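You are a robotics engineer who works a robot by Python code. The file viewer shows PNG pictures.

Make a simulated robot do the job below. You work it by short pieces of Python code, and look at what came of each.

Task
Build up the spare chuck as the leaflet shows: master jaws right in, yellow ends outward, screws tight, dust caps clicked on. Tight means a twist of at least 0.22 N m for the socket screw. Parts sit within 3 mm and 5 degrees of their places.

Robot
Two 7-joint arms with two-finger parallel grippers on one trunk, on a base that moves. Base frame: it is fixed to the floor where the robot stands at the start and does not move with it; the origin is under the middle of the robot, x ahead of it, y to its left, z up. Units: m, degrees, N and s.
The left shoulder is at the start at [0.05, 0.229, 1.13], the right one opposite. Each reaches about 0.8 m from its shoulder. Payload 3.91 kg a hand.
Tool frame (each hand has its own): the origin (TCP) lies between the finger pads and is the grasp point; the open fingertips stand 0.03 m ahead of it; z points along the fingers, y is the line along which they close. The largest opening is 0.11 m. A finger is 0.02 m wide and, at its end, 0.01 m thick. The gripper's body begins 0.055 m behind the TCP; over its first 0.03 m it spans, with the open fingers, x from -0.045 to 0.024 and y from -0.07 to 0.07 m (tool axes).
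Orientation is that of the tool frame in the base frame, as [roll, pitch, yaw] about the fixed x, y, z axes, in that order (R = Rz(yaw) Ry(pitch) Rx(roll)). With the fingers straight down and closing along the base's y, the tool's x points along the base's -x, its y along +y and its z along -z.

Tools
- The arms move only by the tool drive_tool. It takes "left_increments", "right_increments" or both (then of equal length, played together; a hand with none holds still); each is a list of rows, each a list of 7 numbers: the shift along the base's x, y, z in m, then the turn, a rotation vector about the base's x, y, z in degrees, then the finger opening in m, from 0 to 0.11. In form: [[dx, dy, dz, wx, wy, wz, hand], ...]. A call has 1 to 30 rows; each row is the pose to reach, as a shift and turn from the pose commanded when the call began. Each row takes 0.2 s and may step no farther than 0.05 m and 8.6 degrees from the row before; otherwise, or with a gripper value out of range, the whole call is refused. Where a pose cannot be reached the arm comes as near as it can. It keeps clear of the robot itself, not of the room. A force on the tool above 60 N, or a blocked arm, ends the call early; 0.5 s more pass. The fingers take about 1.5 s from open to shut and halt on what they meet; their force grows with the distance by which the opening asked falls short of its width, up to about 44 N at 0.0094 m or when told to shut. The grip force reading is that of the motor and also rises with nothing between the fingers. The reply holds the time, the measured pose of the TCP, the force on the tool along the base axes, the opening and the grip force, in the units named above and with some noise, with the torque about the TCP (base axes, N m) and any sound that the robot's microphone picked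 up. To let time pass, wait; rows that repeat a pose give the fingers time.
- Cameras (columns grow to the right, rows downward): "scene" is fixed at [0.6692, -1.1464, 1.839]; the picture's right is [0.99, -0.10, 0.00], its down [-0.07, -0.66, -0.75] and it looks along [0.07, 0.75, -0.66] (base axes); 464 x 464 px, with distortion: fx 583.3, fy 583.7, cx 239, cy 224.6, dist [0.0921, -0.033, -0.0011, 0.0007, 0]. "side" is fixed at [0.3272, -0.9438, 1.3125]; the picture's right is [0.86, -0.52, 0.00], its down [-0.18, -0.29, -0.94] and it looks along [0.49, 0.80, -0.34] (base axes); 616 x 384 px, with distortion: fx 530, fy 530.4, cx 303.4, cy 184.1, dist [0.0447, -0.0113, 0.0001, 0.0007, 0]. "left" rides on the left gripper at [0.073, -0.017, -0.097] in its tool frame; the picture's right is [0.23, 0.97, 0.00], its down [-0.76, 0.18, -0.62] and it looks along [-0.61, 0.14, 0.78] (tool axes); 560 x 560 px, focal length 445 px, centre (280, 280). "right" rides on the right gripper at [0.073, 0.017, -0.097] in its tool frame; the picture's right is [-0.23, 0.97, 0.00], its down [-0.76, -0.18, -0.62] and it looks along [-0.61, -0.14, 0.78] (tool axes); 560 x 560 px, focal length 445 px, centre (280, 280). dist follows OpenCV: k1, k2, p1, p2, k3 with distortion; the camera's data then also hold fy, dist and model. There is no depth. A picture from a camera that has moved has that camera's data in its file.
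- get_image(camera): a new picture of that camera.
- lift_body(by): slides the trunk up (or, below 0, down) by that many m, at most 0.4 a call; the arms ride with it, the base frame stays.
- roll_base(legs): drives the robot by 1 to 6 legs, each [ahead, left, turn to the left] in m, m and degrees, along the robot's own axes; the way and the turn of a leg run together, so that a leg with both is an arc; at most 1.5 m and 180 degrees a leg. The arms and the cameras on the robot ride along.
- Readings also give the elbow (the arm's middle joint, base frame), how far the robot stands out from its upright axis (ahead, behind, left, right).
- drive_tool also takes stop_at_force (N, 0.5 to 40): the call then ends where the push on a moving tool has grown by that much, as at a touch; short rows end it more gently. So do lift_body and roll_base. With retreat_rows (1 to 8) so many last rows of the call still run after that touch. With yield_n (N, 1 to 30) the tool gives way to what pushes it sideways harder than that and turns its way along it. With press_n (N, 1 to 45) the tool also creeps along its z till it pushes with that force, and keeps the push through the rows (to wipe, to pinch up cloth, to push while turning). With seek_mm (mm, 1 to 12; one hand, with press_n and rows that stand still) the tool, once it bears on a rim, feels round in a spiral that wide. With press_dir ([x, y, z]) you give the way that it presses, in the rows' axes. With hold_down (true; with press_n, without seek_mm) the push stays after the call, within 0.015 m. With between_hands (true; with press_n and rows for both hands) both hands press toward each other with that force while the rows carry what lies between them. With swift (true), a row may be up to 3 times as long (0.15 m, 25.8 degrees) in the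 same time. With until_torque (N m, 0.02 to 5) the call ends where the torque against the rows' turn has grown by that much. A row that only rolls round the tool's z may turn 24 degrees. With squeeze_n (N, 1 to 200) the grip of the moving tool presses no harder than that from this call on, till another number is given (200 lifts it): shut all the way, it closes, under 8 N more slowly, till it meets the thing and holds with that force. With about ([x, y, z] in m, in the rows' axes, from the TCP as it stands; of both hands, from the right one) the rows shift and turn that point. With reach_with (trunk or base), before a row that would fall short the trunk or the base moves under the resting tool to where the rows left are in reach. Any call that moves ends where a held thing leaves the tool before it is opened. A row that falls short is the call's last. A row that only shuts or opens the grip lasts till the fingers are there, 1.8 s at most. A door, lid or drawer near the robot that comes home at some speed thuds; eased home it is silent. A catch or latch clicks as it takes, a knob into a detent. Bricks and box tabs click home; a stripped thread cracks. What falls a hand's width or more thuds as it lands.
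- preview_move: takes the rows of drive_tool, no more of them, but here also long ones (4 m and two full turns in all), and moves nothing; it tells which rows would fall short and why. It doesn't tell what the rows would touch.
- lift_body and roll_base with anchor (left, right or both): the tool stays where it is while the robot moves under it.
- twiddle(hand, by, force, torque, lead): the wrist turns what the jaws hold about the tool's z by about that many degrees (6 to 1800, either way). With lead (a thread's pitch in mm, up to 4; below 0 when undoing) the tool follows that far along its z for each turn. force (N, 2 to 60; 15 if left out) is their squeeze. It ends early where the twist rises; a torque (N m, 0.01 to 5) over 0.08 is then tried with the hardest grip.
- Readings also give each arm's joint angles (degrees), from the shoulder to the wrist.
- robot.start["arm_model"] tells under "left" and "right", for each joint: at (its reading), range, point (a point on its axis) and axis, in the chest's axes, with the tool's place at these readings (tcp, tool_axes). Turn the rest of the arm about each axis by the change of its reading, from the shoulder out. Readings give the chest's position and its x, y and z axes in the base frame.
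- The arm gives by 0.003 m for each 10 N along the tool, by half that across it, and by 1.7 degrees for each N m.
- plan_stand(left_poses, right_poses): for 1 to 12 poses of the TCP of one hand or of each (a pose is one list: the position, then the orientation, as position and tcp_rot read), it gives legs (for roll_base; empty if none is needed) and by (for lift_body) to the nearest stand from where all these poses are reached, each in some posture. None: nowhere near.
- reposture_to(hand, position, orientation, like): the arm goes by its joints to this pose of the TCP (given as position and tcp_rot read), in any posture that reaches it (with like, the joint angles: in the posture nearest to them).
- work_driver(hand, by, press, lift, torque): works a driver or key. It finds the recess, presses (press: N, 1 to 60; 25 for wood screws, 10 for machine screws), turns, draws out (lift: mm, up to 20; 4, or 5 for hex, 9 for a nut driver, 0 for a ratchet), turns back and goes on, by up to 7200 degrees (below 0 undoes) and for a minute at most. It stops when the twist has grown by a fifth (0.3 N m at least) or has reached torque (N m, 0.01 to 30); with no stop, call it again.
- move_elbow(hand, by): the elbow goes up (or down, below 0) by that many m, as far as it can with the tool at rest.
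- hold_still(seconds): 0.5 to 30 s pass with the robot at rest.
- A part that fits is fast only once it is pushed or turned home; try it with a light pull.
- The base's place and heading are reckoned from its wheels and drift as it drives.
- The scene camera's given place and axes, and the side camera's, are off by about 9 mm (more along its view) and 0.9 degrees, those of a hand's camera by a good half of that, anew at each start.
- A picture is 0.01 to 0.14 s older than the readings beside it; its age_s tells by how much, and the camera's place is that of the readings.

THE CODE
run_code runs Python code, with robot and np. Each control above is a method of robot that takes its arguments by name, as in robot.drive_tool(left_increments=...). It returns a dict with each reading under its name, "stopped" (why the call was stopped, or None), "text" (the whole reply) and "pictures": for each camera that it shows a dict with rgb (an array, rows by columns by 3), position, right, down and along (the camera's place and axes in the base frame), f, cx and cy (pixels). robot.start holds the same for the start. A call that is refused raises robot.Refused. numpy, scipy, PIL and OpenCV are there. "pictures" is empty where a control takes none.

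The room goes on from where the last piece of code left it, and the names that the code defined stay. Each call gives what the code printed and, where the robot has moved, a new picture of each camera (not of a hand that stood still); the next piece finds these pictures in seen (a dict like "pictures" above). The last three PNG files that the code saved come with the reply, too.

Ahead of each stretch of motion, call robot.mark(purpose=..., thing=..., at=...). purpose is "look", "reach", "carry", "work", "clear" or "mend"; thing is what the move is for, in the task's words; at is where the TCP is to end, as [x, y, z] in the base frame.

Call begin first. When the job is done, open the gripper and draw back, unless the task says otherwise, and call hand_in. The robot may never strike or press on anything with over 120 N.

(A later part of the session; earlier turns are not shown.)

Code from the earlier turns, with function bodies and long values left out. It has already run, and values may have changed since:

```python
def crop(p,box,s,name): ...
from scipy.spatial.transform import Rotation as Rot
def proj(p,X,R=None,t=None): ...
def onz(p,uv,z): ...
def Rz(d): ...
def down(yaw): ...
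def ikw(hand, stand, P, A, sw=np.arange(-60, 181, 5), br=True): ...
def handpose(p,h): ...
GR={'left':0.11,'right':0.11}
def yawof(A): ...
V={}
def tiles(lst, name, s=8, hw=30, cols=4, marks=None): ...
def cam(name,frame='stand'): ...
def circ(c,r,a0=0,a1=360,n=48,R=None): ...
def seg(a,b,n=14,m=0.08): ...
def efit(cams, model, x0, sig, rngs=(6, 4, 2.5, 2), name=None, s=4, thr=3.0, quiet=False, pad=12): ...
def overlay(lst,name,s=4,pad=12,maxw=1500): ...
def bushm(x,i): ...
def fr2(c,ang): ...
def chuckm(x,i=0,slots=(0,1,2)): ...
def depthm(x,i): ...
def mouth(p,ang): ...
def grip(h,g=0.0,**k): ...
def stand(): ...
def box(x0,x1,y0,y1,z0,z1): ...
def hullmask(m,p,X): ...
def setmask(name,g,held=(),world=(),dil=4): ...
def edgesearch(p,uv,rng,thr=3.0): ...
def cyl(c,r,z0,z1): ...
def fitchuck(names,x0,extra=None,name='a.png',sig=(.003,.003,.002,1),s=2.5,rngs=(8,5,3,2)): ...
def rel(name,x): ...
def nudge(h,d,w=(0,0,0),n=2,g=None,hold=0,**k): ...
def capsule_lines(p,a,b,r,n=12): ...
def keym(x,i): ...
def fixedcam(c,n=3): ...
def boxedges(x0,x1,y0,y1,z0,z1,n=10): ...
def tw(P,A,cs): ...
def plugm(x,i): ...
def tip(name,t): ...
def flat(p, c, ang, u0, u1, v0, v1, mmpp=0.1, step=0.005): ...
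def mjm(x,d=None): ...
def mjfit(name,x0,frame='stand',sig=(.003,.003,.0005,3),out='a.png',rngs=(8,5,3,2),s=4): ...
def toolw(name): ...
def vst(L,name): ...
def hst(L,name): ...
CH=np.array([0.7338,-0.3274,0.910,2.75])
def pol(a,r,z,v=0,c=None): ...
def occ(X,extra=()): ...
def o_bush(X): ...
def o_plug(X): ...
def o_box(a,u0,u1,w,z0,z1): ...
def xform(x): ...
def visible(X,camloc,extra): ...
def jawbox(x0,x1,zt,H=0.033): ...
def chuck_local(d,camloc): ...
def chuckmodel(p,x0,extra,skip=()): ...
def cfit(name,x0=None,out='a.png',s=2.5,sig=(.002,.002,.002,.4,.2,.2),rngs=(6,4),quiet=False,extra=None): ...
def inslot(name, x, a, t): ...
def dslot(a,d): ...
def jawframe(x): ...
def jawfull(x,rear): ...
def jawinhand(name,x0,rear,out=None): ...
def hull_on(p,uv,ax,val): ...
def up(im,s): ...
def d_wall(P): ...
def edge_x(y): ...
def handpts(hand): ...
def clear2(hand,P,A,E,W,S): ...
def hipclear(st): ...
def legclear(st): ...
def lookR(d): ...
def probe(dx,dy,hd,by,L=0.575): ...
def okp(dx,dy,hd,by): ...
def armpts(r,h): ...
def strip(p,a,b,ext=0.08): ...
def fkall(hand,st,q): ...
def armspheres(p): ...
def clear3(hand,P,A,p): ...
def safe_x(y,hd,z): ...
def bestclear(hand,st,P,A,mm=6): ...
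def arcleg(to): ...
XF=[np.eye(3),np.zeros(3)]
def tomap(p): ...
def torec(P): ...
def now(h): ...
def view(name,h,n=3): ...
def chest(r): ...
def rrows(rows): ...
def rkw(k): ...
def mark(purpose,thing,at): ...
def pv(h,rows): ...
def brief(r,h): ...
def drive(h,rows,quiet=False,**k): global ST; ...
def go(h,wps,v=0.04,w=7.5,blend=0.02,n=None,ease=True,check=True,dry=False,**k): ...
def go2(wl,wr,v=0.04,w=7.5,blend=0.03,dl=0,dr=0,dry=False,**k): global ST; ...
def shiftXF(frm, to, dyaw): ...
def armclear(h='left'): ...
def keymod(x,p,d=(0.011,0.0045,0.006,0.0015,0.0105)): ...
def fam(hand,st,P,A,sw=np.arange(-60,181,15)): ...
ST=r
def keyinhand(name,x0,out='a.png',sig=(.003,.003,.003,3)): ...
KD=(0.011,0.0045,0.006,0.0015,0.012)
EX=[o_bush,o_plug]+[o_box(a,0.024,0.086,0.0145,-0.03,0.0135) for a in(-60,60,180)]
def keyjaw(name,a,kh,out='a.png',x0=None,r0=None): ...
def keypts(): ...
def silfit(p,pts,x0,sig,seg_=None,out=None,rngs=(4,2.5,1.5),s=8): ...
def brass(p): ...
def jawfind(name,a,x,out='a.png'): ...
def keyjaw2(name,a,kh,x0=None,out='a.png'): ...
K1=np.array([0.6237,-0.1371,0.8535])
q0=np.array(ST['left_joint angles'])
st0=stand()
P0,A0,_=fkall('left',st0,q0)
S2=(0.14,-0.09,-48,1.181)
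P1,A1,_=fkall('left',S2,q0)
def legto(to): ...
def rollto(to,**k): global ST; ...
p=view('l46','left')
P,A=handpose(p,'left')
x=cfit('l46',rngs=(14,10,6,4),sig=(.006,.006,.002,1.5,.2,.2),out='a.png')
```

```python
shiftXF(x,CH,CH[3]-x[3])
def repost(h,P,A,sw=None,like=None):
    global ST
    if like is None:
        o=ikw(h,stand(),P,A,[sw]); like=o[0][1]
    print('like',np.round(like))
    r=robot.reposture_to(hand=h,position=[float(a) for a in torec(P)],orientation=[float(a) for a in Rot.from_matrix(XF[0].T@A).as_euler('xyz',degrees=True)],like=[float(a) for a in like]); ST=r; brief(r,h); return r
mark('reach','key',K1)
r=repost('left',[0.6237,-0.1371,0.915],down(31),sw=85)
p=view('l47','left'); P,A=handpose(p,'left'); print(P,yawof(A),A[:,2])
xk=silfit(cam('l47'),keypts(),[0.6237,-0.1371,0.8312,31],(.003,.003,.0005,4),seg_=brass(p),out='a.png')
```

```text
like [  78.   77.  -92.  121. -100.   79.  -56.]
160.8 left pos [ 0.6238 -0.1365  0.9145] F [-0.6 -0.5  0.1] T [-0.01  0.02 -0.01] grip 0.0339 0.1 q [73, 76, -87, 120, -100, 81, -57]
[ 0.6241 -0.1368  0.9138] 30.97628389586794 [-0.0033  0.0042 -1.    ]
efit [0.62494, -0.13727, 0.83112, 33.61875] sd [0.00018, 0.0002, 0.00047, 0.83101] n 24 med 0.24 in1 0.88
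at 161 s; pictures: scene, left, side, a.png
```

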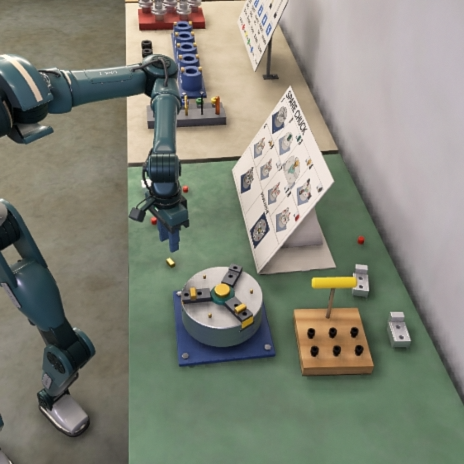

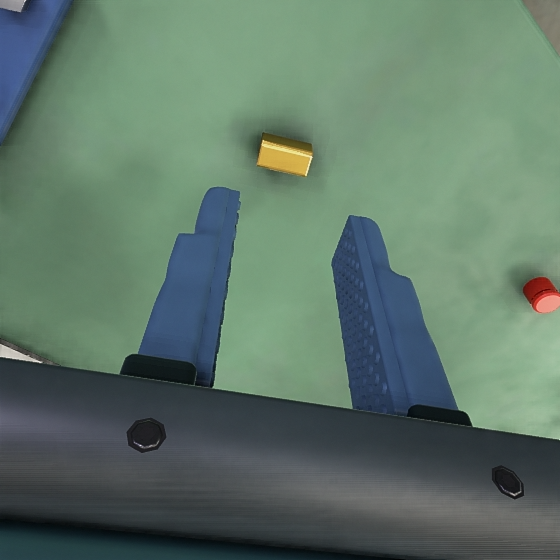

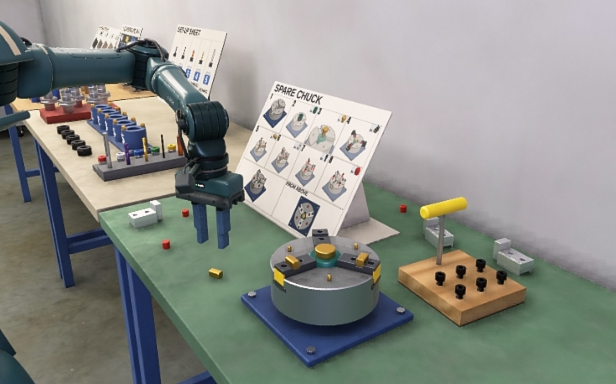

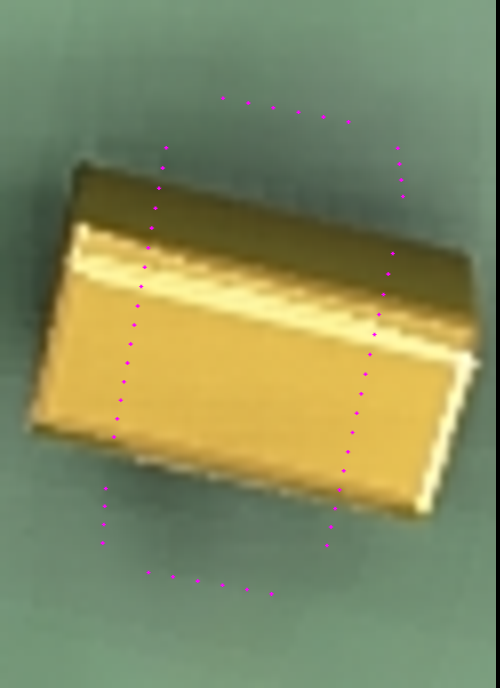

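```python
xk=silfit(cam('l47'),keypts(),[0.6237,-0.1371,0.8312,121],(.003,.003,.0005,4),seg_=brass(V['l47']),out='a.png')
print(KD)
```

```text
efit [0.62476, -0.13715, 0.8307, 121.28206] sd [0.00015, 0.00018, 0.00046, 0.76764] n 50 med 0.28 in1 0.88
(0.011, 0.0045, 0.006, 0.0015, 0.012)
at 161 s; pictures: a.png
```

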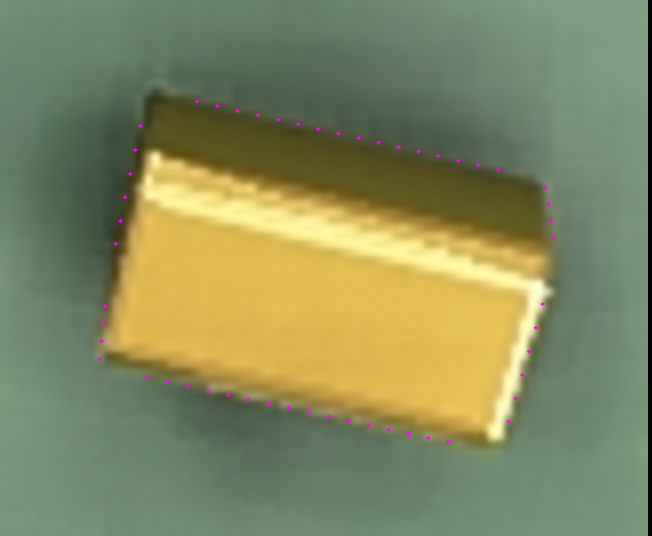

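```python
Pk=np.array([xk[0],xk[1],0.8535]); mark('reach','key',Pk)
r=go('left',[(Pk,down(xk[3]-90),0.034)],v=0.025)
p=view('l48','left'); P,A=handpose(p,'left'); print(P,yawof(A))
setmask('l48',0.034,dil=1)
xk2=silfit(cam('l48'),keypts(),xk,(.002,.002,.0003,2),out='a.png',s=5)
print('key in tool',(A.T@(xk2[:3]-P)*1000).round(2))
```

```text
162.1 left pos [ 0.6236 -0.1362  0.855 ] F [-0.  -0.1  0.2] T [0. 0. 0.] grip 0.0339 0.1 q [66, 74, -90, 116, -107, 72, -56]
  cam-tcp [ 0.6219 -0.1366  0.8551] yaw 31.35 z-axis [ 0.0035 -0.0045 -1.    ]
[ 0.6219 -0.1366  0.8551] 31.353329784126913
efit [0.62358, -0.13711, 0.83076, 120.41532] sd [0.00012, 0.00013, 0.00025, 0.45921] n 63 med 0.15 in1 0.87
key in tool [-1.21 -1.14 24.3 ]
at 162 s; pictures: scene, left, side, a.png
```

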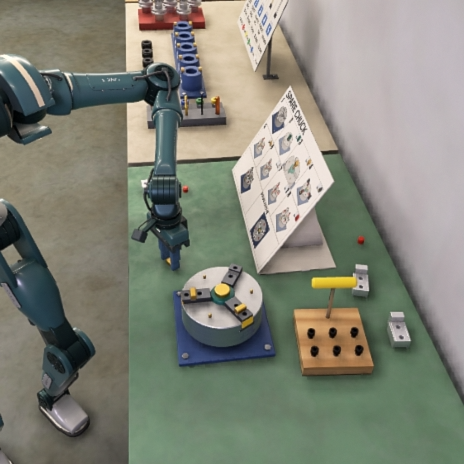

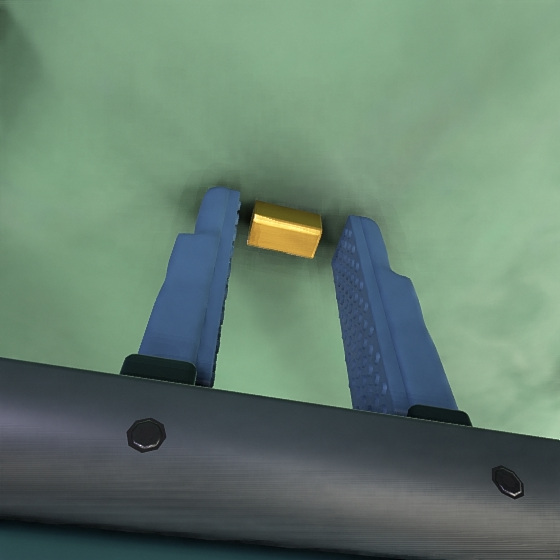

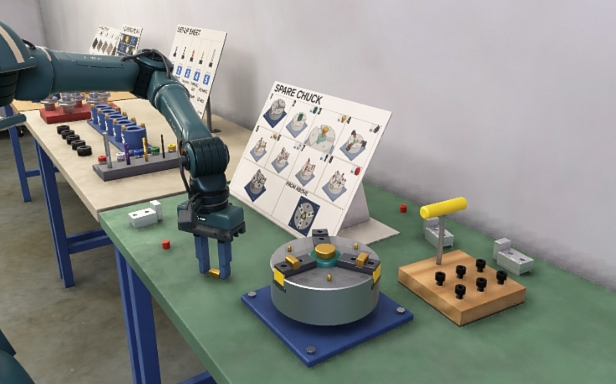

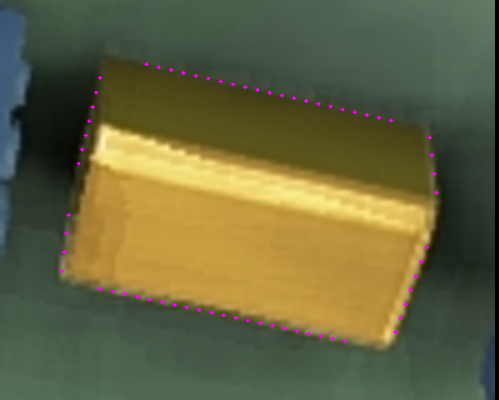

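```python
d=np.r_[(xk2[:2]-P[:2]),-0.0017]
r=nudge('left',d,n=2)
Pg,Ag=now('left'); print(Pg)
r=grip('left',0.0,squeeze_n=18)
p=view('l49','left'); P,A=handpose(p,'left'); print(P)
setmask('l49',0.0225,dil=1)
kh=keyinhand('l49',[0,0,-(P[2]-0.8308),0],out='a.png',sig=(.002,.002,.001,2))
```

```text
162.8 left pos [ 0.6251 -0.1372  0.8528] F [ 1.  -1.3 -0.9] T [ 0.04 -0.02 -0.01] grip 0.0339 0.0 q [66, 73, -90, 116, -107, 72, -56]
[ 0.624  -0.1365  0.8537]
163.9 left pos [ 0.6252 -0.1374  0.8529] F [ 0.2 -0.   0.1] T [0.02 0.02 0.  ] grip 0.0211 14.7 q [66, 73, -90, 116, -107, 72, -56]
[ 0.6242 -0.1367  0.8537]
efit [-0.00033, 0.0, -0.02176, -0.0931] sd [0.00047, 0.002, 0.00074, 0.56143] n 52 med 0.43 in1 0.81
at 164 s; pictures: scene, left, side, a.png
```

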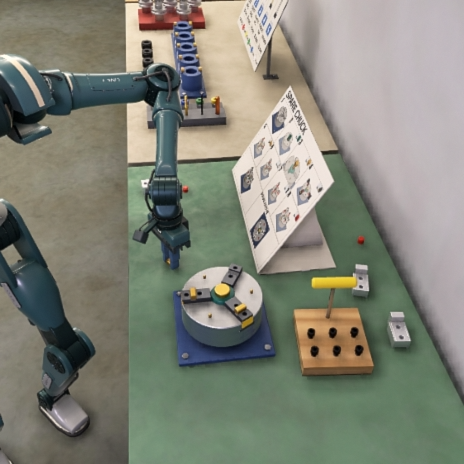

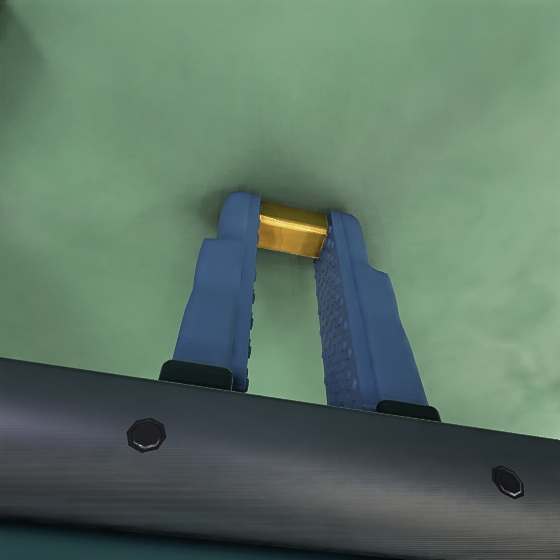

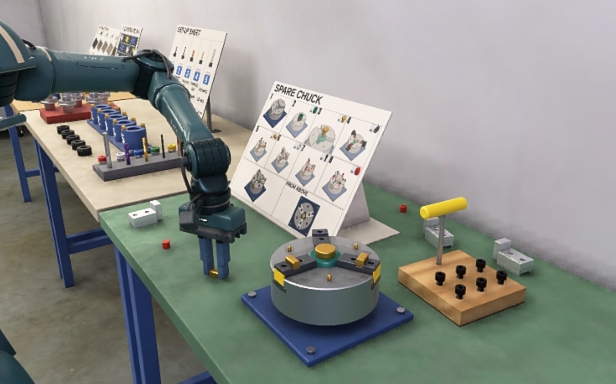

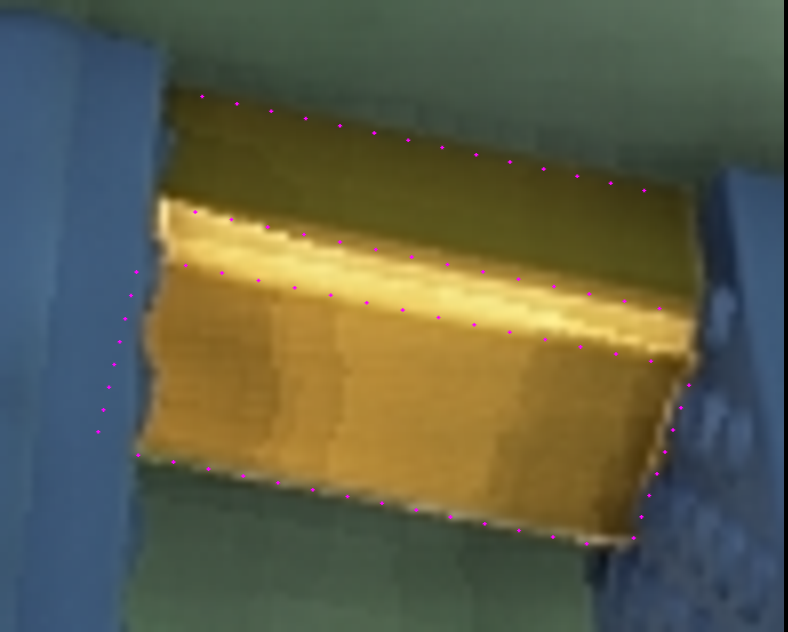

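```python
kh=[0.0004,0,-0.0226,0]
Pt=pol(60,0.0602,0.9635); mark('carry','key',Pt-[0,0,0.012])
r=go('left',[([0.635,-0.148,0.93],down(36),None),(pol(60,0.075,0.985,v=0.03),down(60),None),(Pt,down(62.75),None)],v=0.04,blend=0.03)
view('l50','left'); d,x=keyjaw('l50',60,kh)
```

```text
166.1 left pos [ 0.762  -0.2768  0.9633] F [-0.3  0.1 -0.3] T [-0.02 -0.02  0.02] grip 0.0211 15.5 q [83, 46, -84, 70, -95, 89, -46]
  cam-tcp [ 0.7634 -0.2774  0.9627] yaw 62.46 z-axis [ 0.0029  0.003  -1.    ]
efit [-0.00013, 0.0, -0.0226, 1.04878] sd [4e-05, 0.0, 0.0, 0.40134] n 53 med 0.22 in1 0.83
efit [0.74525, -0.30461, 0.92228, 62.99075] sd [9e-05, 0.00014, 0.00026, 0.31309] n 61 med 0.28 in1 0.80
jaw nose r,v [25.7   0.31 11.77] | key bottom - slot centre (u,v,z over jaw top) [-2.49 -3.83  5.79] yaw -0.53
at 166 s; pictures: scene, left, side, a.png
```

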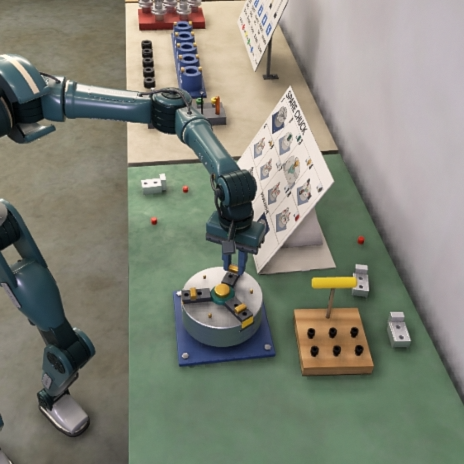

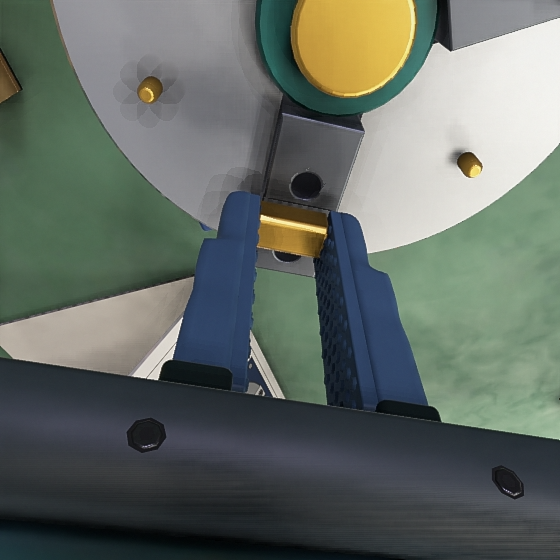

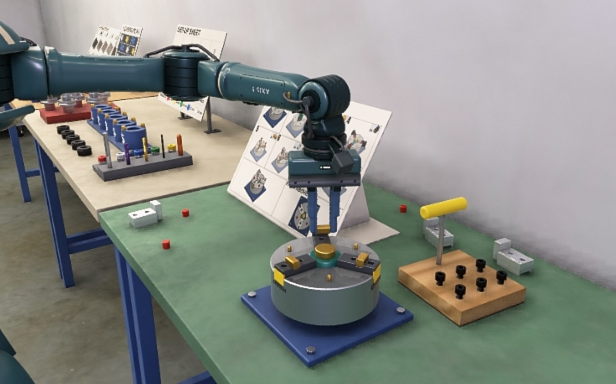

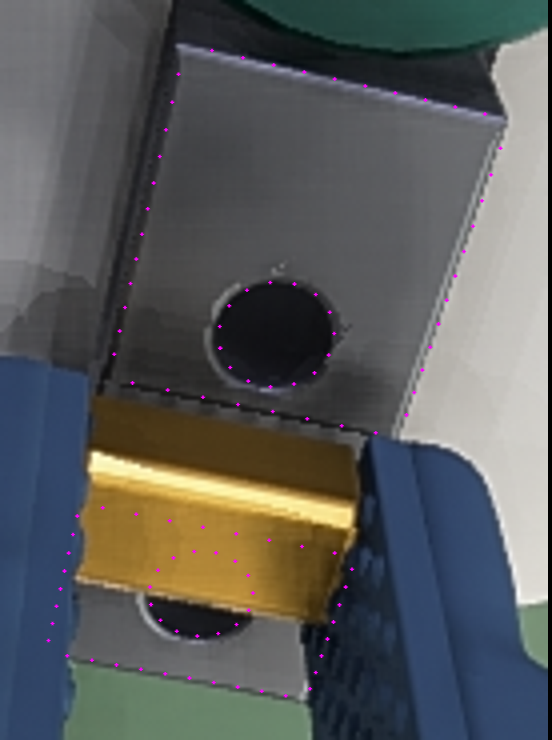

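```python
r=nudge('left',dslot(60,[-d[0]-0.2,-d[1],-(d[2]-1.8)]),w=(0,0,0.3),n=3)
view('l51','left'); d,x=keyjaw('l51',60,kh)
```

```text
167.1 left pos [ 0.76   -0.271   0.9573] F [-0.3 -0.3 -0.4] T [-0.01 -0.01  0.  ] grip 0.0211 15.6 q [82, 48, -84, 72, -95, 89, -46]
efit [-0.00021, 0.0, -0.0226, 0.78234] sd [5e-05, 0.0, 0.0, 0.42646] n 53 med 0.32 in1 0.83
efit [0.74548, -0.30481, 0.92333, 62.6473] sd [8e-05, 0.00013, 0.00027, 0.27388] n 70 med 0.30 in1 0.83
jaw nose r,v [25.67  0.3  11.84] | key bottom - slot centre (u,v,z over jaw top) [0.96 0.8  1.1 ] yaw 0.26
at 167 s; pictures: scene, left, side, a.png
```

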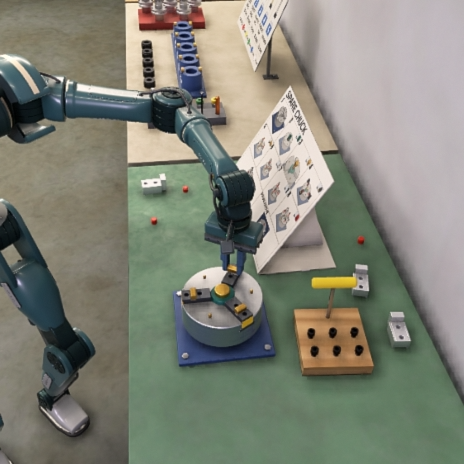

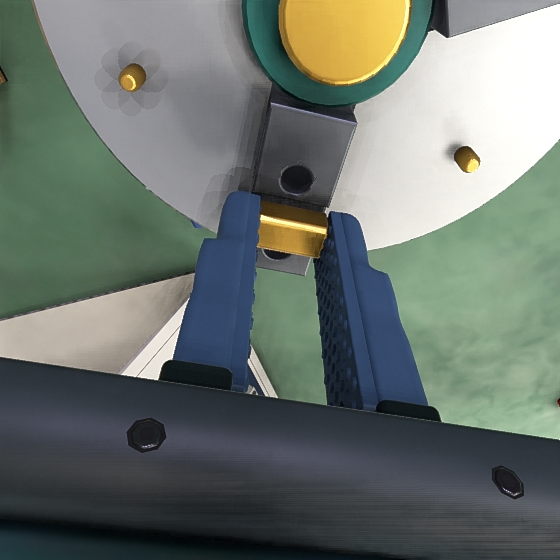

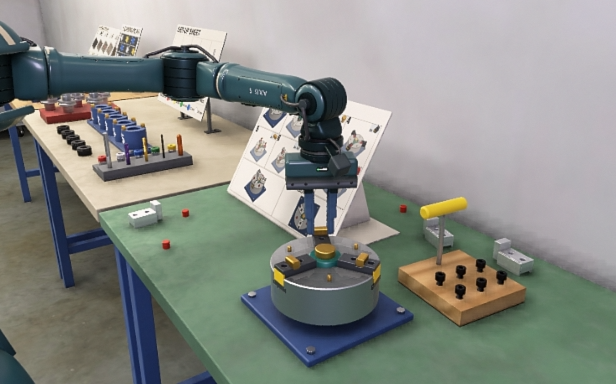

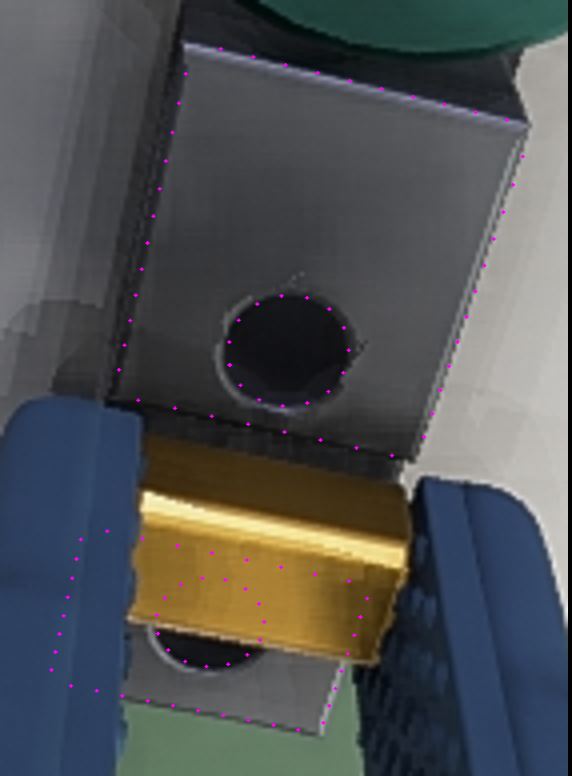

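```python
g=GR['left']
rows=[list(dslot(60,q))+[0,0,0,g] for q in([-1.0,-0.5,-0.5],[-1.3,-0.6,-2],[-1.4,-0.6,-3.5],[-1.5,-0.6,-5],[-1.6,-0.6,-6.5],[-1.6,-0.6,-7.5])]
r=drive('left',rows,stop_at_force=5)
view('l52','left'); d,x=keyjaw('l52',60,kh)
```

```text
STOP: stopped in row 6 (left hand): the force on the tool changed by as much as was asked; the commanded pose now li
169.1 left pos [ 0.76   -0.272   0.9548] F [-0.1  3.4  0.8] T [ 0.11 -0.01 -0.02] grip 0.0211 15.3 q [82, 47, -84, 71, -96, 88, -46]
efit [-0.00017, 0.0, -0.0226, 0.70596] sd [5e-05, 0.0, 0.0, 0.42773] n 53 med 0.27 in1 0.79
efit [0.74375, -0.30433, 0.92343, 62.43156] sd [8e-05, 0.00013, 0.00026, 0.21207] n 64 med 0.43 in1 0.81
jaw nose r,v [25.64  0.36 11.89] | key bottom - slot centre (u,v,z over jaw top) [ 0.56  0.05 -3.39] yaw 0.51
at 169 s; pictures: scene, left, side, a.png
```

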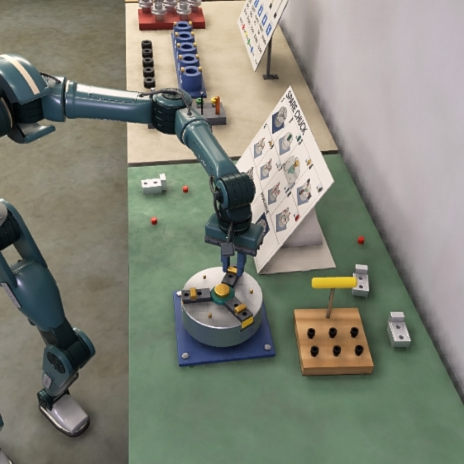

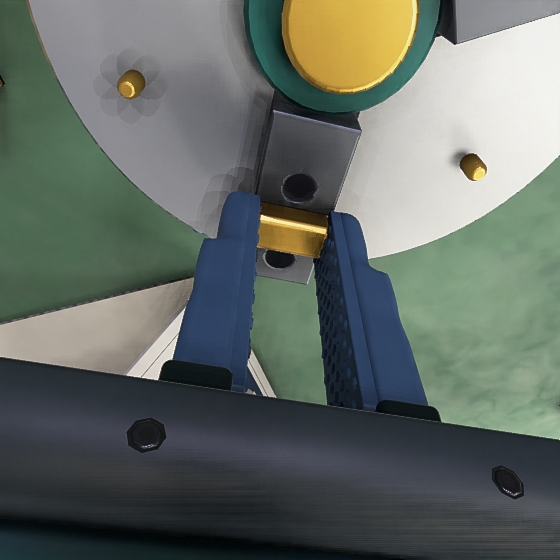

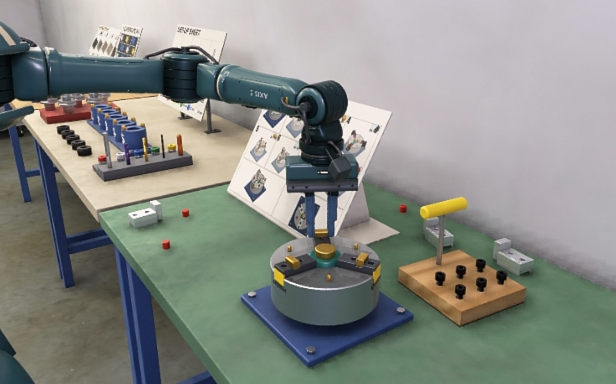

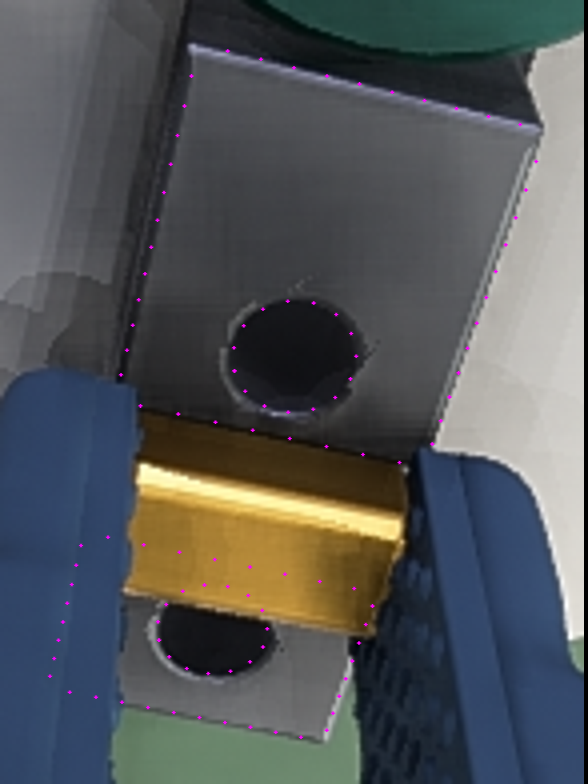

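```python
mark('clear','key',pol(60,0.06,0.99))
r=grip('left',0.034)
p=view('l53','left'); setmask('l53',0.034,dil=1)
EX.append(o_box(60,0.054,0.066,0.011,0.0075,0.0195))
x=cfit('l53',out=None); j=jawfind('l53',60,x,out=None)
kk=silfit(cam('l53'),keypts(),np.r_[pol(60,0.0606,x[2]+0.0193,c=x),x[3]+150],(.001,.001,.001,2),out='a.png',s=6)
print('key rel jaw',(Rz(j[3]).T@(kk[:3]-j[:3])*1000).round(2),kk[3]-j[3])
T=[]
for n in V:
    try:
        q=cam(n)
    except Exception as e: continue
    for nm,c in (('t1',[0.575,0.158,0.84]),('t2',[1.061,-0.246,0.84]),('t3',[1.106,-0.393,0.84])):
        uv=proj(q,np.array(c))[0]; dd=(np.array(c)-q['position'])@q['along']
        if dd>0.05 and dd<0.6 and 20<uv[0]<540 and 20<uv[1]<370: print(n,nm,uv.round(),round(dd,2))
```

```text
169.7 left pos [ 0.7615 -0.2738  0.954 ] F [-0.6  0.5  0.8] T [0.   0.   0.07] grip 0.034 0.1 q [82, 47, -84, 71, -95, 88, -46]
efit [0.73294, -0.32812, 0.91105, 2.80414, -0.01171, -0.01704] sd [0.00012, 7e-05, 0.00023, 0.08965, 0.19796, 0.19634] n 32 med 0.07 in1 1.00
efit [0.74434, -0.30503, 0.92272, 62.39003] sd [7e-05, 0.00012, 0.0002, 0.1289] n 99 med 0.42 in1 0.82
jaw nose r,v,z [25.74  0.41 11.66] -0.41
efit [0.76136, -0.27193, 0.92804, 153.45984] sd [8e-05, 0.00028, 0.00046, 0.62146] n 59 med 0.27 in1 0.92
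key rel jaw [37.22  0.26  5.33] 91.06981297373181
l0 t1 [225. 262.] 0.45
l1 t2 [ 45. 319.] 0.5
r1 t2 [435. 320.] 0.53
r1 t3 [320. 366.] 0.58
r2 t3 [475. 300.] 0.43
r3 t2 [325. 267.] 0.3
r3 t3 [149. 349.] 0.35
l39 t2 [101. 344.] 0.34
at 170 s; pictures: scene, left, side, a.png
```

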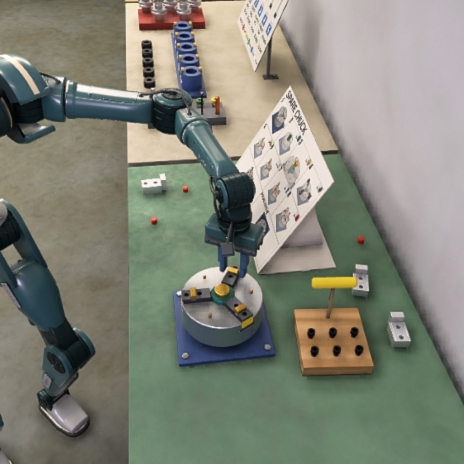

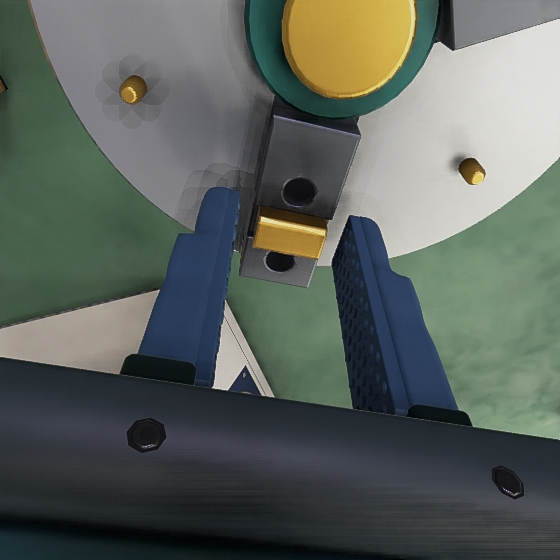

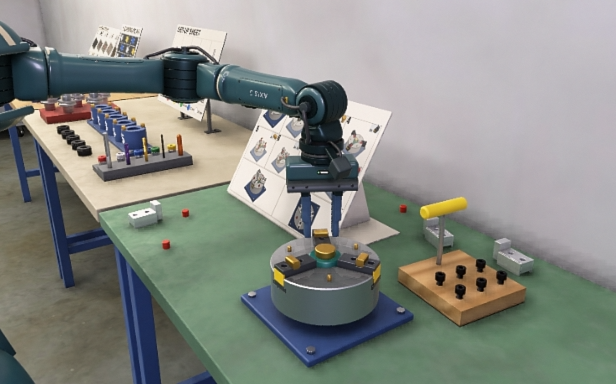

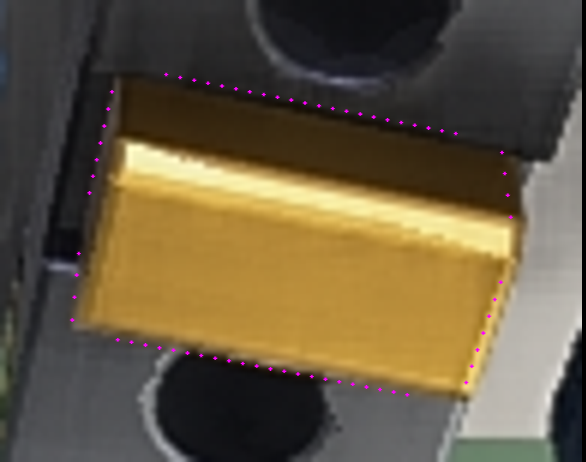

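```python
for s,q,E,W,S,m in ikw('left',stand(),[0.572,0.158,0.86],down(8),np.arange(0,136,15),br=False):
    if q[5]>0: print(s,q.round(0),E.round(2),round(m))
wp=[(pol(60,0.065,0.99),down(62),0.036),([0.68,-0.10,0.99],down(40),0.05),([0.572,0.158,0.925],down(8),0.055)]
go('left',wp,dry=True,blend=0.04)
L=[]
for n,c in (('l0',[0.575,0.158,0.84]),('r3',[1.061,-0.246,0.84]),('r3',[1.106,-0.393,0.84]),('l39',[1.061,-0.246,0.84]),('r2',[1.106,-0.393,0.84]),('r1',[1.061,-0.246,0.84])):
    L.append((cam(n),proj(cam(n),np.array(c))[0],n))
tiles(L,'a.png',s=4,hw=55,cols=3)
```

```text
105 [ -62.   29.   57.  128. -120.   92. -140.] [0.31 0.3  1.05] 4
120 [ -49.   22.   58.  128. -127.  103. -148.] [0.3  0.27 0.99] 12
135 [ -37.   16.   61.  128. -137.  113. -157.] [0.3  0.22 0.95] 2
15 [   5.  124.  -80.  128. -103.   14. -105.] [0.53 0.21 1.34] 16
30 [  29.  123.  -93.  128. -101.   27. -114.] [0.49 0.26 1.32] 16
45 [  53.  125. -105.  128. -103.   41. -119.] [0.44 0.3  1.28] 16
60 [  73.  130. -115.  128. -106.   54. -123.] [0.4  0.32 1.23] 16
75 [  90.  136. -120.  128. -110.   67. -128.] [0.36 0.33 1.17] 11
90 [ 105.  143. -123.  128. -114.   79. -134.] [0.33 0.33 1.11] 4
NOT MOVED: 15 every row is in reach
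at 170 s; pictures: scene, side, a.png
```

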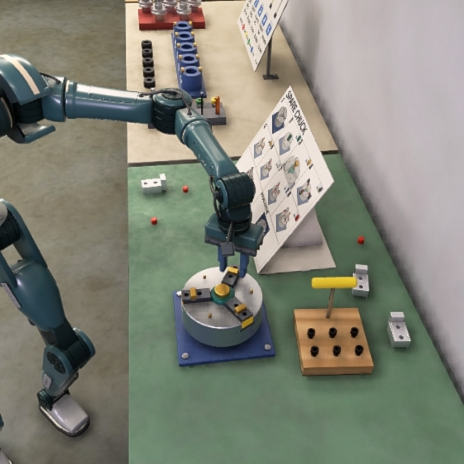

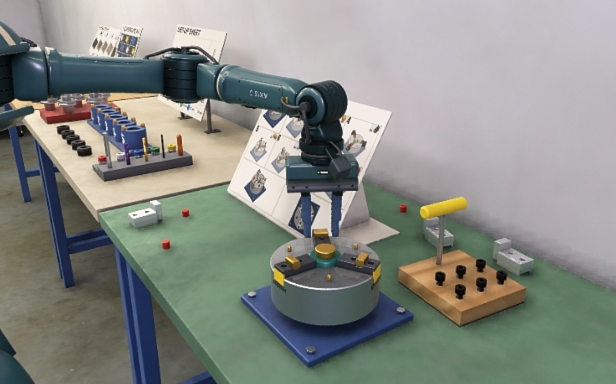

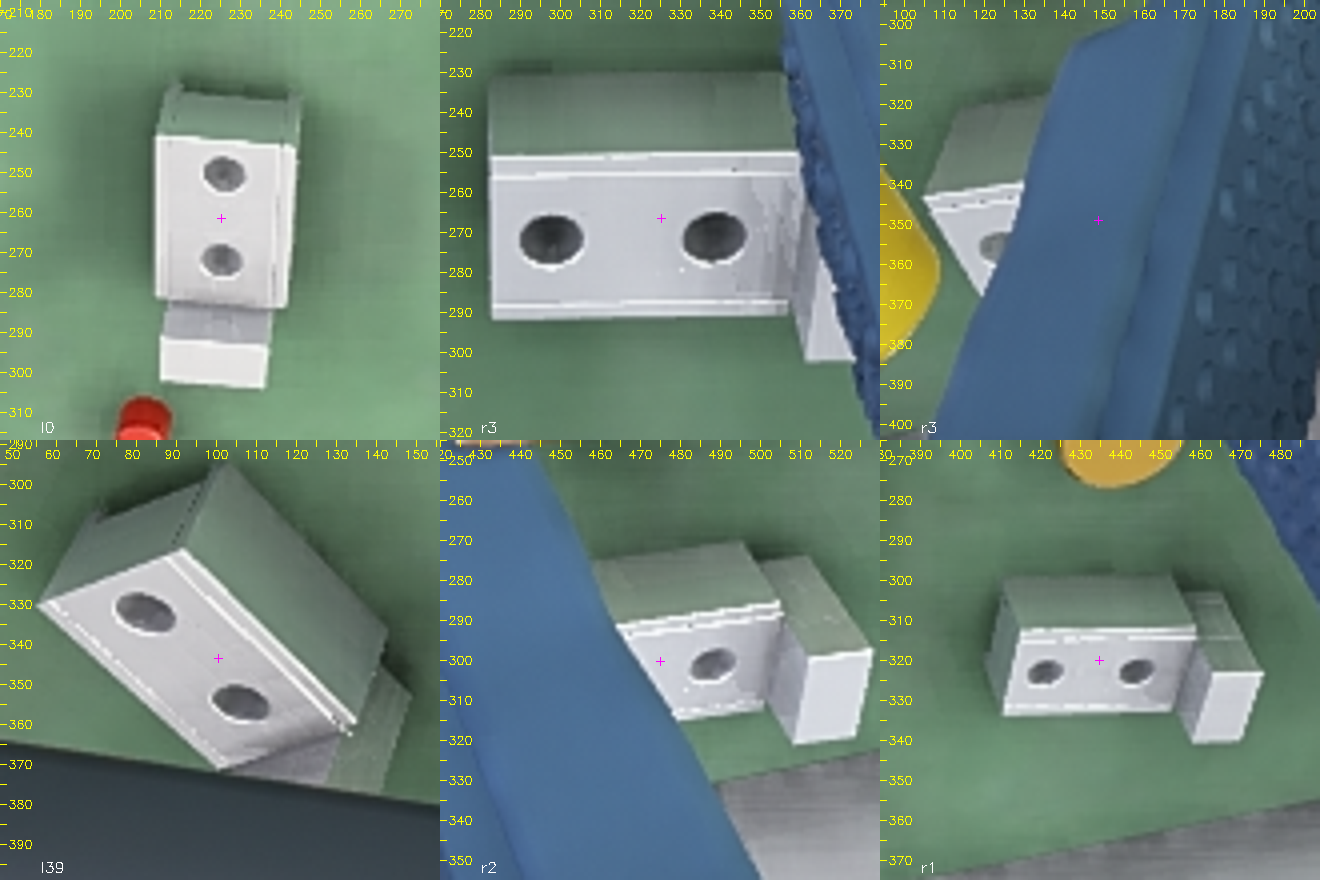

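```python
mark('reach','top jaw',[0.572,0.158,0.856])
r=go('left',wp,blend=0.04)
p=view('l54','left'); crop(p,(170,60,410,300),4,'a.png')
```

```text
173.3 left pos [0.5697 0.1595 0.9253] F [-0.3  0.  -0.5] T [-0.02  0.03 -0.01] grip 0.0548 0.0 q [73, 139, -101, 134, -97, 65, -129]
  cam-tcp [0.5686 0.1591 0.927 ] yaw 8.02 z-axis [ 0.0046  0.0047 -1.    ]
at 173 s; pictures: scene, left, side, a.png
```

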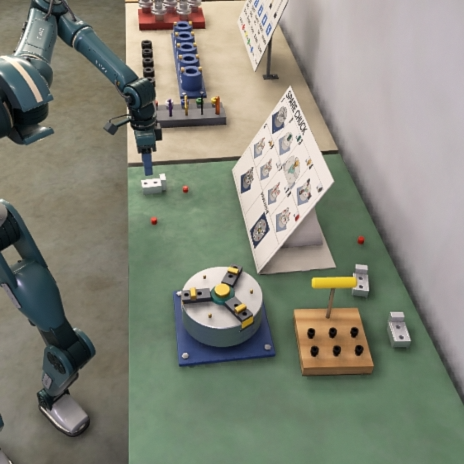

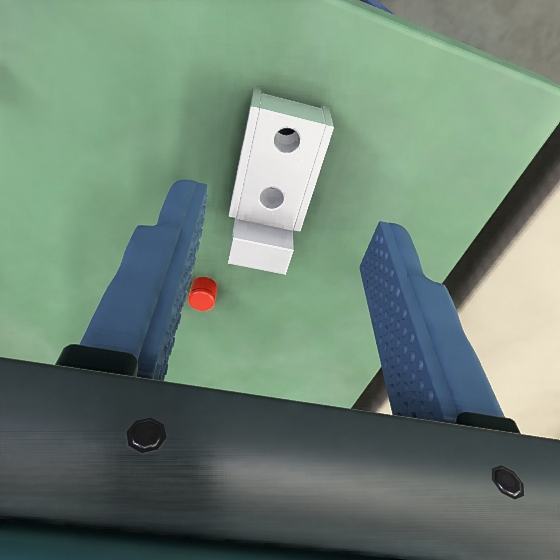

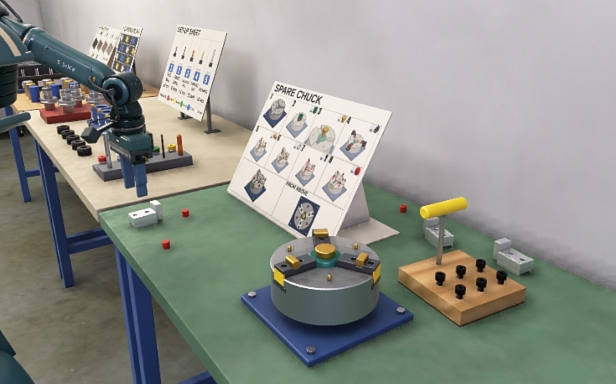

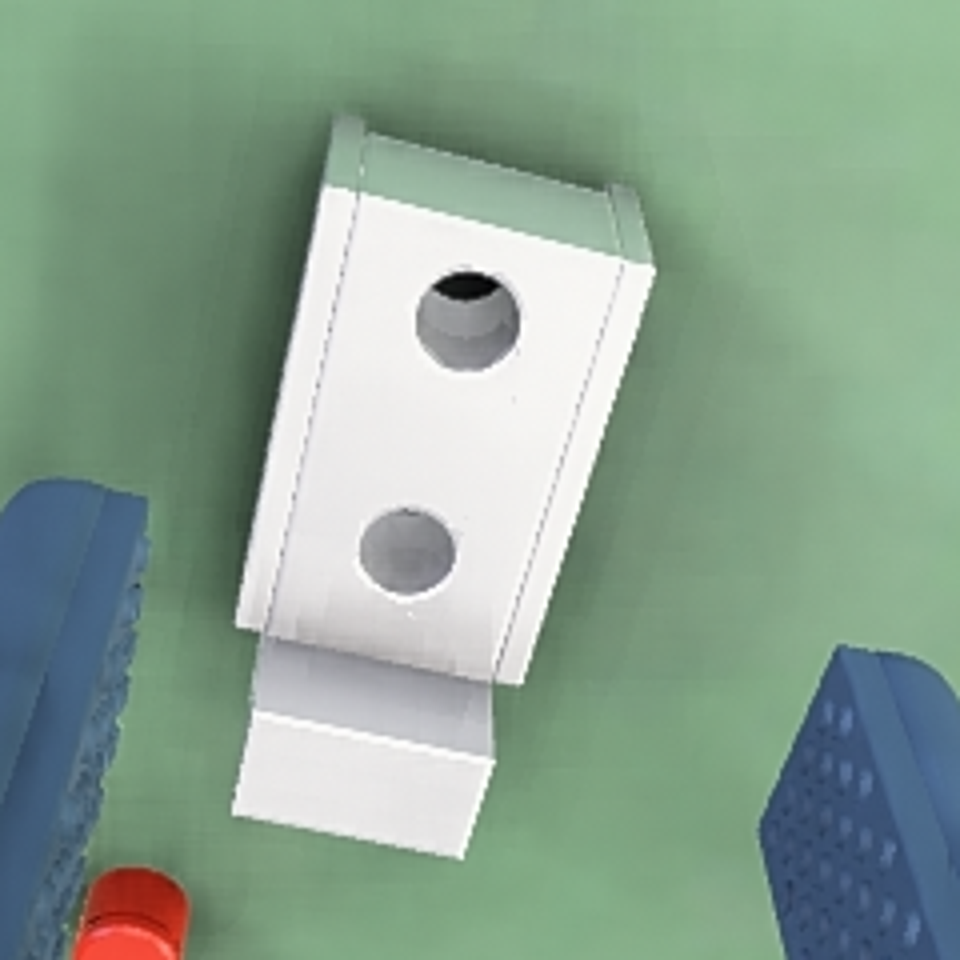

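```python
p=cam('l54'); f=lambda a,b:(170+a/4,60+b/4)
z=0.8435
ho=onz(p,f(468,321),z); hi=onz(p,f(408,551),z); c=(ho+hi)/2; ang=np.degrees(np.arctan2(*(ho-hi)[1::-1])); print(c,ang,np.linalg.norm(ho-hi))
for nm,uv in dict(oL=(323,185),oR=(655,268),iL=(236,626),iR=(522,686),bL=(360,194),bR=(622,260)).items(): print(nm,(Rz(ang).T@(onz(p,f(*uv),z)-c)*1000).round(1))
for zz in (0.855,0.857,0.859):
    print(zz,[(Rz(ang).T@(onz(p,f(*uv),zz)-c)*1000).round(1) for uv in((253,711),(494,761),(233,813),(463,858))])
for zz in (0.8195,0.822,0.824,0.826,0.828):
    print(zz,[(Rz(ang).T@(onz(p,f(*uv),zz)-c)*1000).round(1) for uv in((334,115),(634,186),(368,133),(610,191))])
```

```text
[0.5745 0.158  0.8435] -172.40892960705847 0.027223234994170443
oL [23.5 17.1  0. ]
oR [ 23.4 -16.9   0. ]
iL [-27.8  17.1   0. ]
iR [-27.8 -17.1   0. ]
bL [23.5 13.4  0. ]
bR [ 23.4 -13.5   0. ]
0.855 [array([-31.1,  13.5,  11.5]), array([-31.3, -14.4,  11.5]), array([-45.8,  13.4,  11.5]), array([-45.8, -14.4,  11.5])]
0.857 [array([-29.8,  13.6,  13.5]), array([-29.9, -14. ,  13.5]), array([-44.2,  13.4,  13.5]), array([-44.3, -14. ,  13.5])]
0.859 [array([-28.4,  13.7,  15.5]), array([-28.6, -13.6,  15.5]), array([-42.7,  13.5,  15.5]), array([-42.8, -13.6,  15.5])]
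0.8195 [array([ 23.2,  17.2, -24. ]), array([ 23.7, -16.7, -24. ]), array([ 22.2,  13.2, -24. ]), array([ 22.6, -14.3, -24. ])]
0.822 [array([ 23.9,  17.2, -21.5]), array([ 24.4, -16.2, -21.5]), array([ 23. ,  13.3, -21.5]), array([ 23.3, -13.8, -21.5])]
0.824 [array([ 24.5,  17.2, -19.5]), array([ 25. , -15.9, -19.5]), array([ 23.5,  13.3, -19.5]), array([ 23.9, -13.5, -19.5])]
0.826 [array([ 25.1,  17.2, -17.5]), array([ 25.6, -15.5, -17.5]), array([ 24.1,  13.4, -17.5]), array([ 24.5, -13.2, -17.5])]
0.828 [array([ 25.6,  17.2, -15.5]), array([ 26.2, -15.2, -15.5]), array([ 24.7,  13.4, -15.5]), array([ 25. , -12.9, -15.5])]
at 173 s; pictures: none, as the robot has not moved
```

```python
TJ=[0.0169,0.0134,0.0233,-0.0276,-0.0417,0.016,0.0135,0.0053,0.024]
def tjm(x,d=None,side=1):
    # x: top-face middle between the holes, x[3]=azimuth of the outer end; side=+1 camera at the outer end
    W,w,uo,ui,us,hs,hh,r,H=TJ if d is None else d; f=fr2(x[:3],x[3])
    L=[seg(f(ui,g*W,0),f(uo,g*W,0),16) for g in(-1,1)]+[seg(f(uo,-W,0),f(uo,W,0),12)]
    L+=[seg(f(ui,-w,hs),f(ui,w,hs),8),seg(f(us,-w,hs),f(us,w,hs),8)]+[seg(f(us,g*w,hs),f(ui,g*w,hs),5) for g in(-1,1)]
    L+=[circ(f(hh,0,0),r,n=16)]+([circ(f(-hh,0,0),r,n=16)] if side>0 else [])
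    return L
x0=np.r_[c[:2],0.844,187.6]
xx=efit([p],lambda x,i:tjm(x[:4],list(x[4:10])+[0.0135,x[10],0.024]),np.r_[x0,TJ[:6],TJ[7]],[.002,.002,.0005,2]+[.001]*6+[.001],rngs=(3,2,1.5),name='a.png',s=5)
```

```text
efit [0.57444, 0.15786, 0.84421, 187.45491, 0.01718, 0.01355, 0.02369, -0.02733, -0.0419, 0.01631, 0.00526] sd [0.00021, 9e-05, 0.00045, 0.14496, 7e-05, 0.00012, 0.00013, 0.00044, 0.0005, 0.00063, 6e-05] n 102 med 0.13 in1 1.00
at 173 s; pictures: a.png
```

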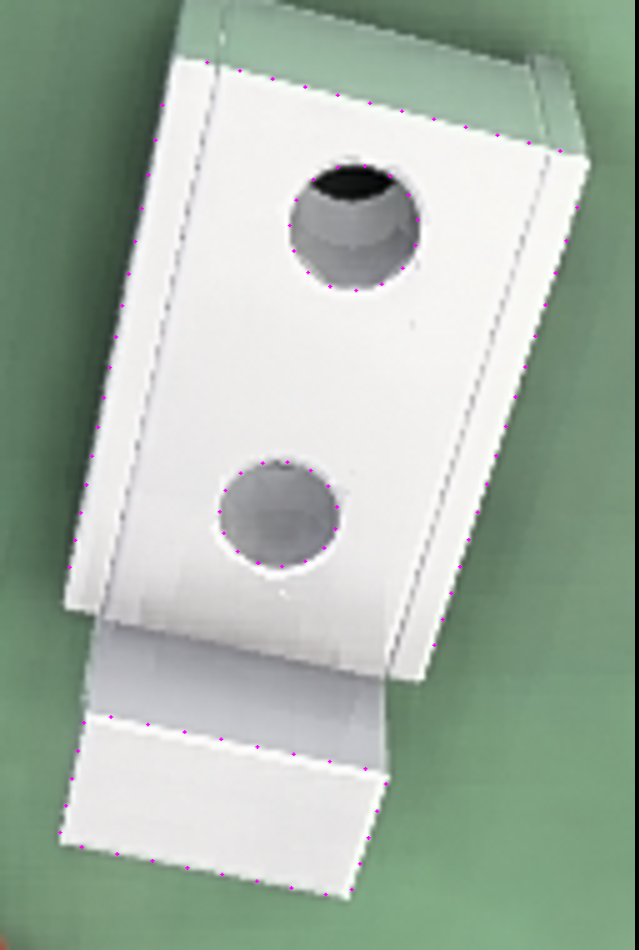

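```python
TJ=[0.0171,0.0135,0.0236,-0.0274,-0.0419,0.0163,0.0135,0.0053,0.024]
t1=xx[:4]; Pk=fr2(t1[:3],t1[3])(-0.006,0,0.0106); mark('reach','top jaw',Pk)
r=go('left',[(Pk,down(t1[3]-180),0.048)],v=0.025)
p=view('l55','left'); P,A=handpose(p,'left'); setmask('l55',0.048,dil=1)
t1b=efit([cam('l55')],lambda x,i:tjm(x),t1,(.002,.002,.0015,1.5),rngs=(8,5,3,2),name='a.png',s=3)
print('in tool',(A.T@(t1b[:3]-P)*1000).round(2),t1b[3]-180-yawof(A))
```

```text
174.7 left pos [0.5835 0.1593 0.8518] F [ 0.2  0.4 -0.4] T [0.   0.01 0.01] grip 0.048 0.0 q [77, 128, -117, 126, -107, 55, -124]
  cam-tcp [0.583  0.1592 0.8526] yaw 7.49 z-axis [ 0.0009  0.0037 -1.    ]
efit [0.57383, 0.158, 0.84324, 187.48325] sd [8e-05, 6e-05, 0.00012, 0.106] n 87 med 0.18 in1 0.99
in tool [ 9.22 -0.01  9.31] -0.007322394045885083
at 175 s; pictures: scene, left, side, a.png
```

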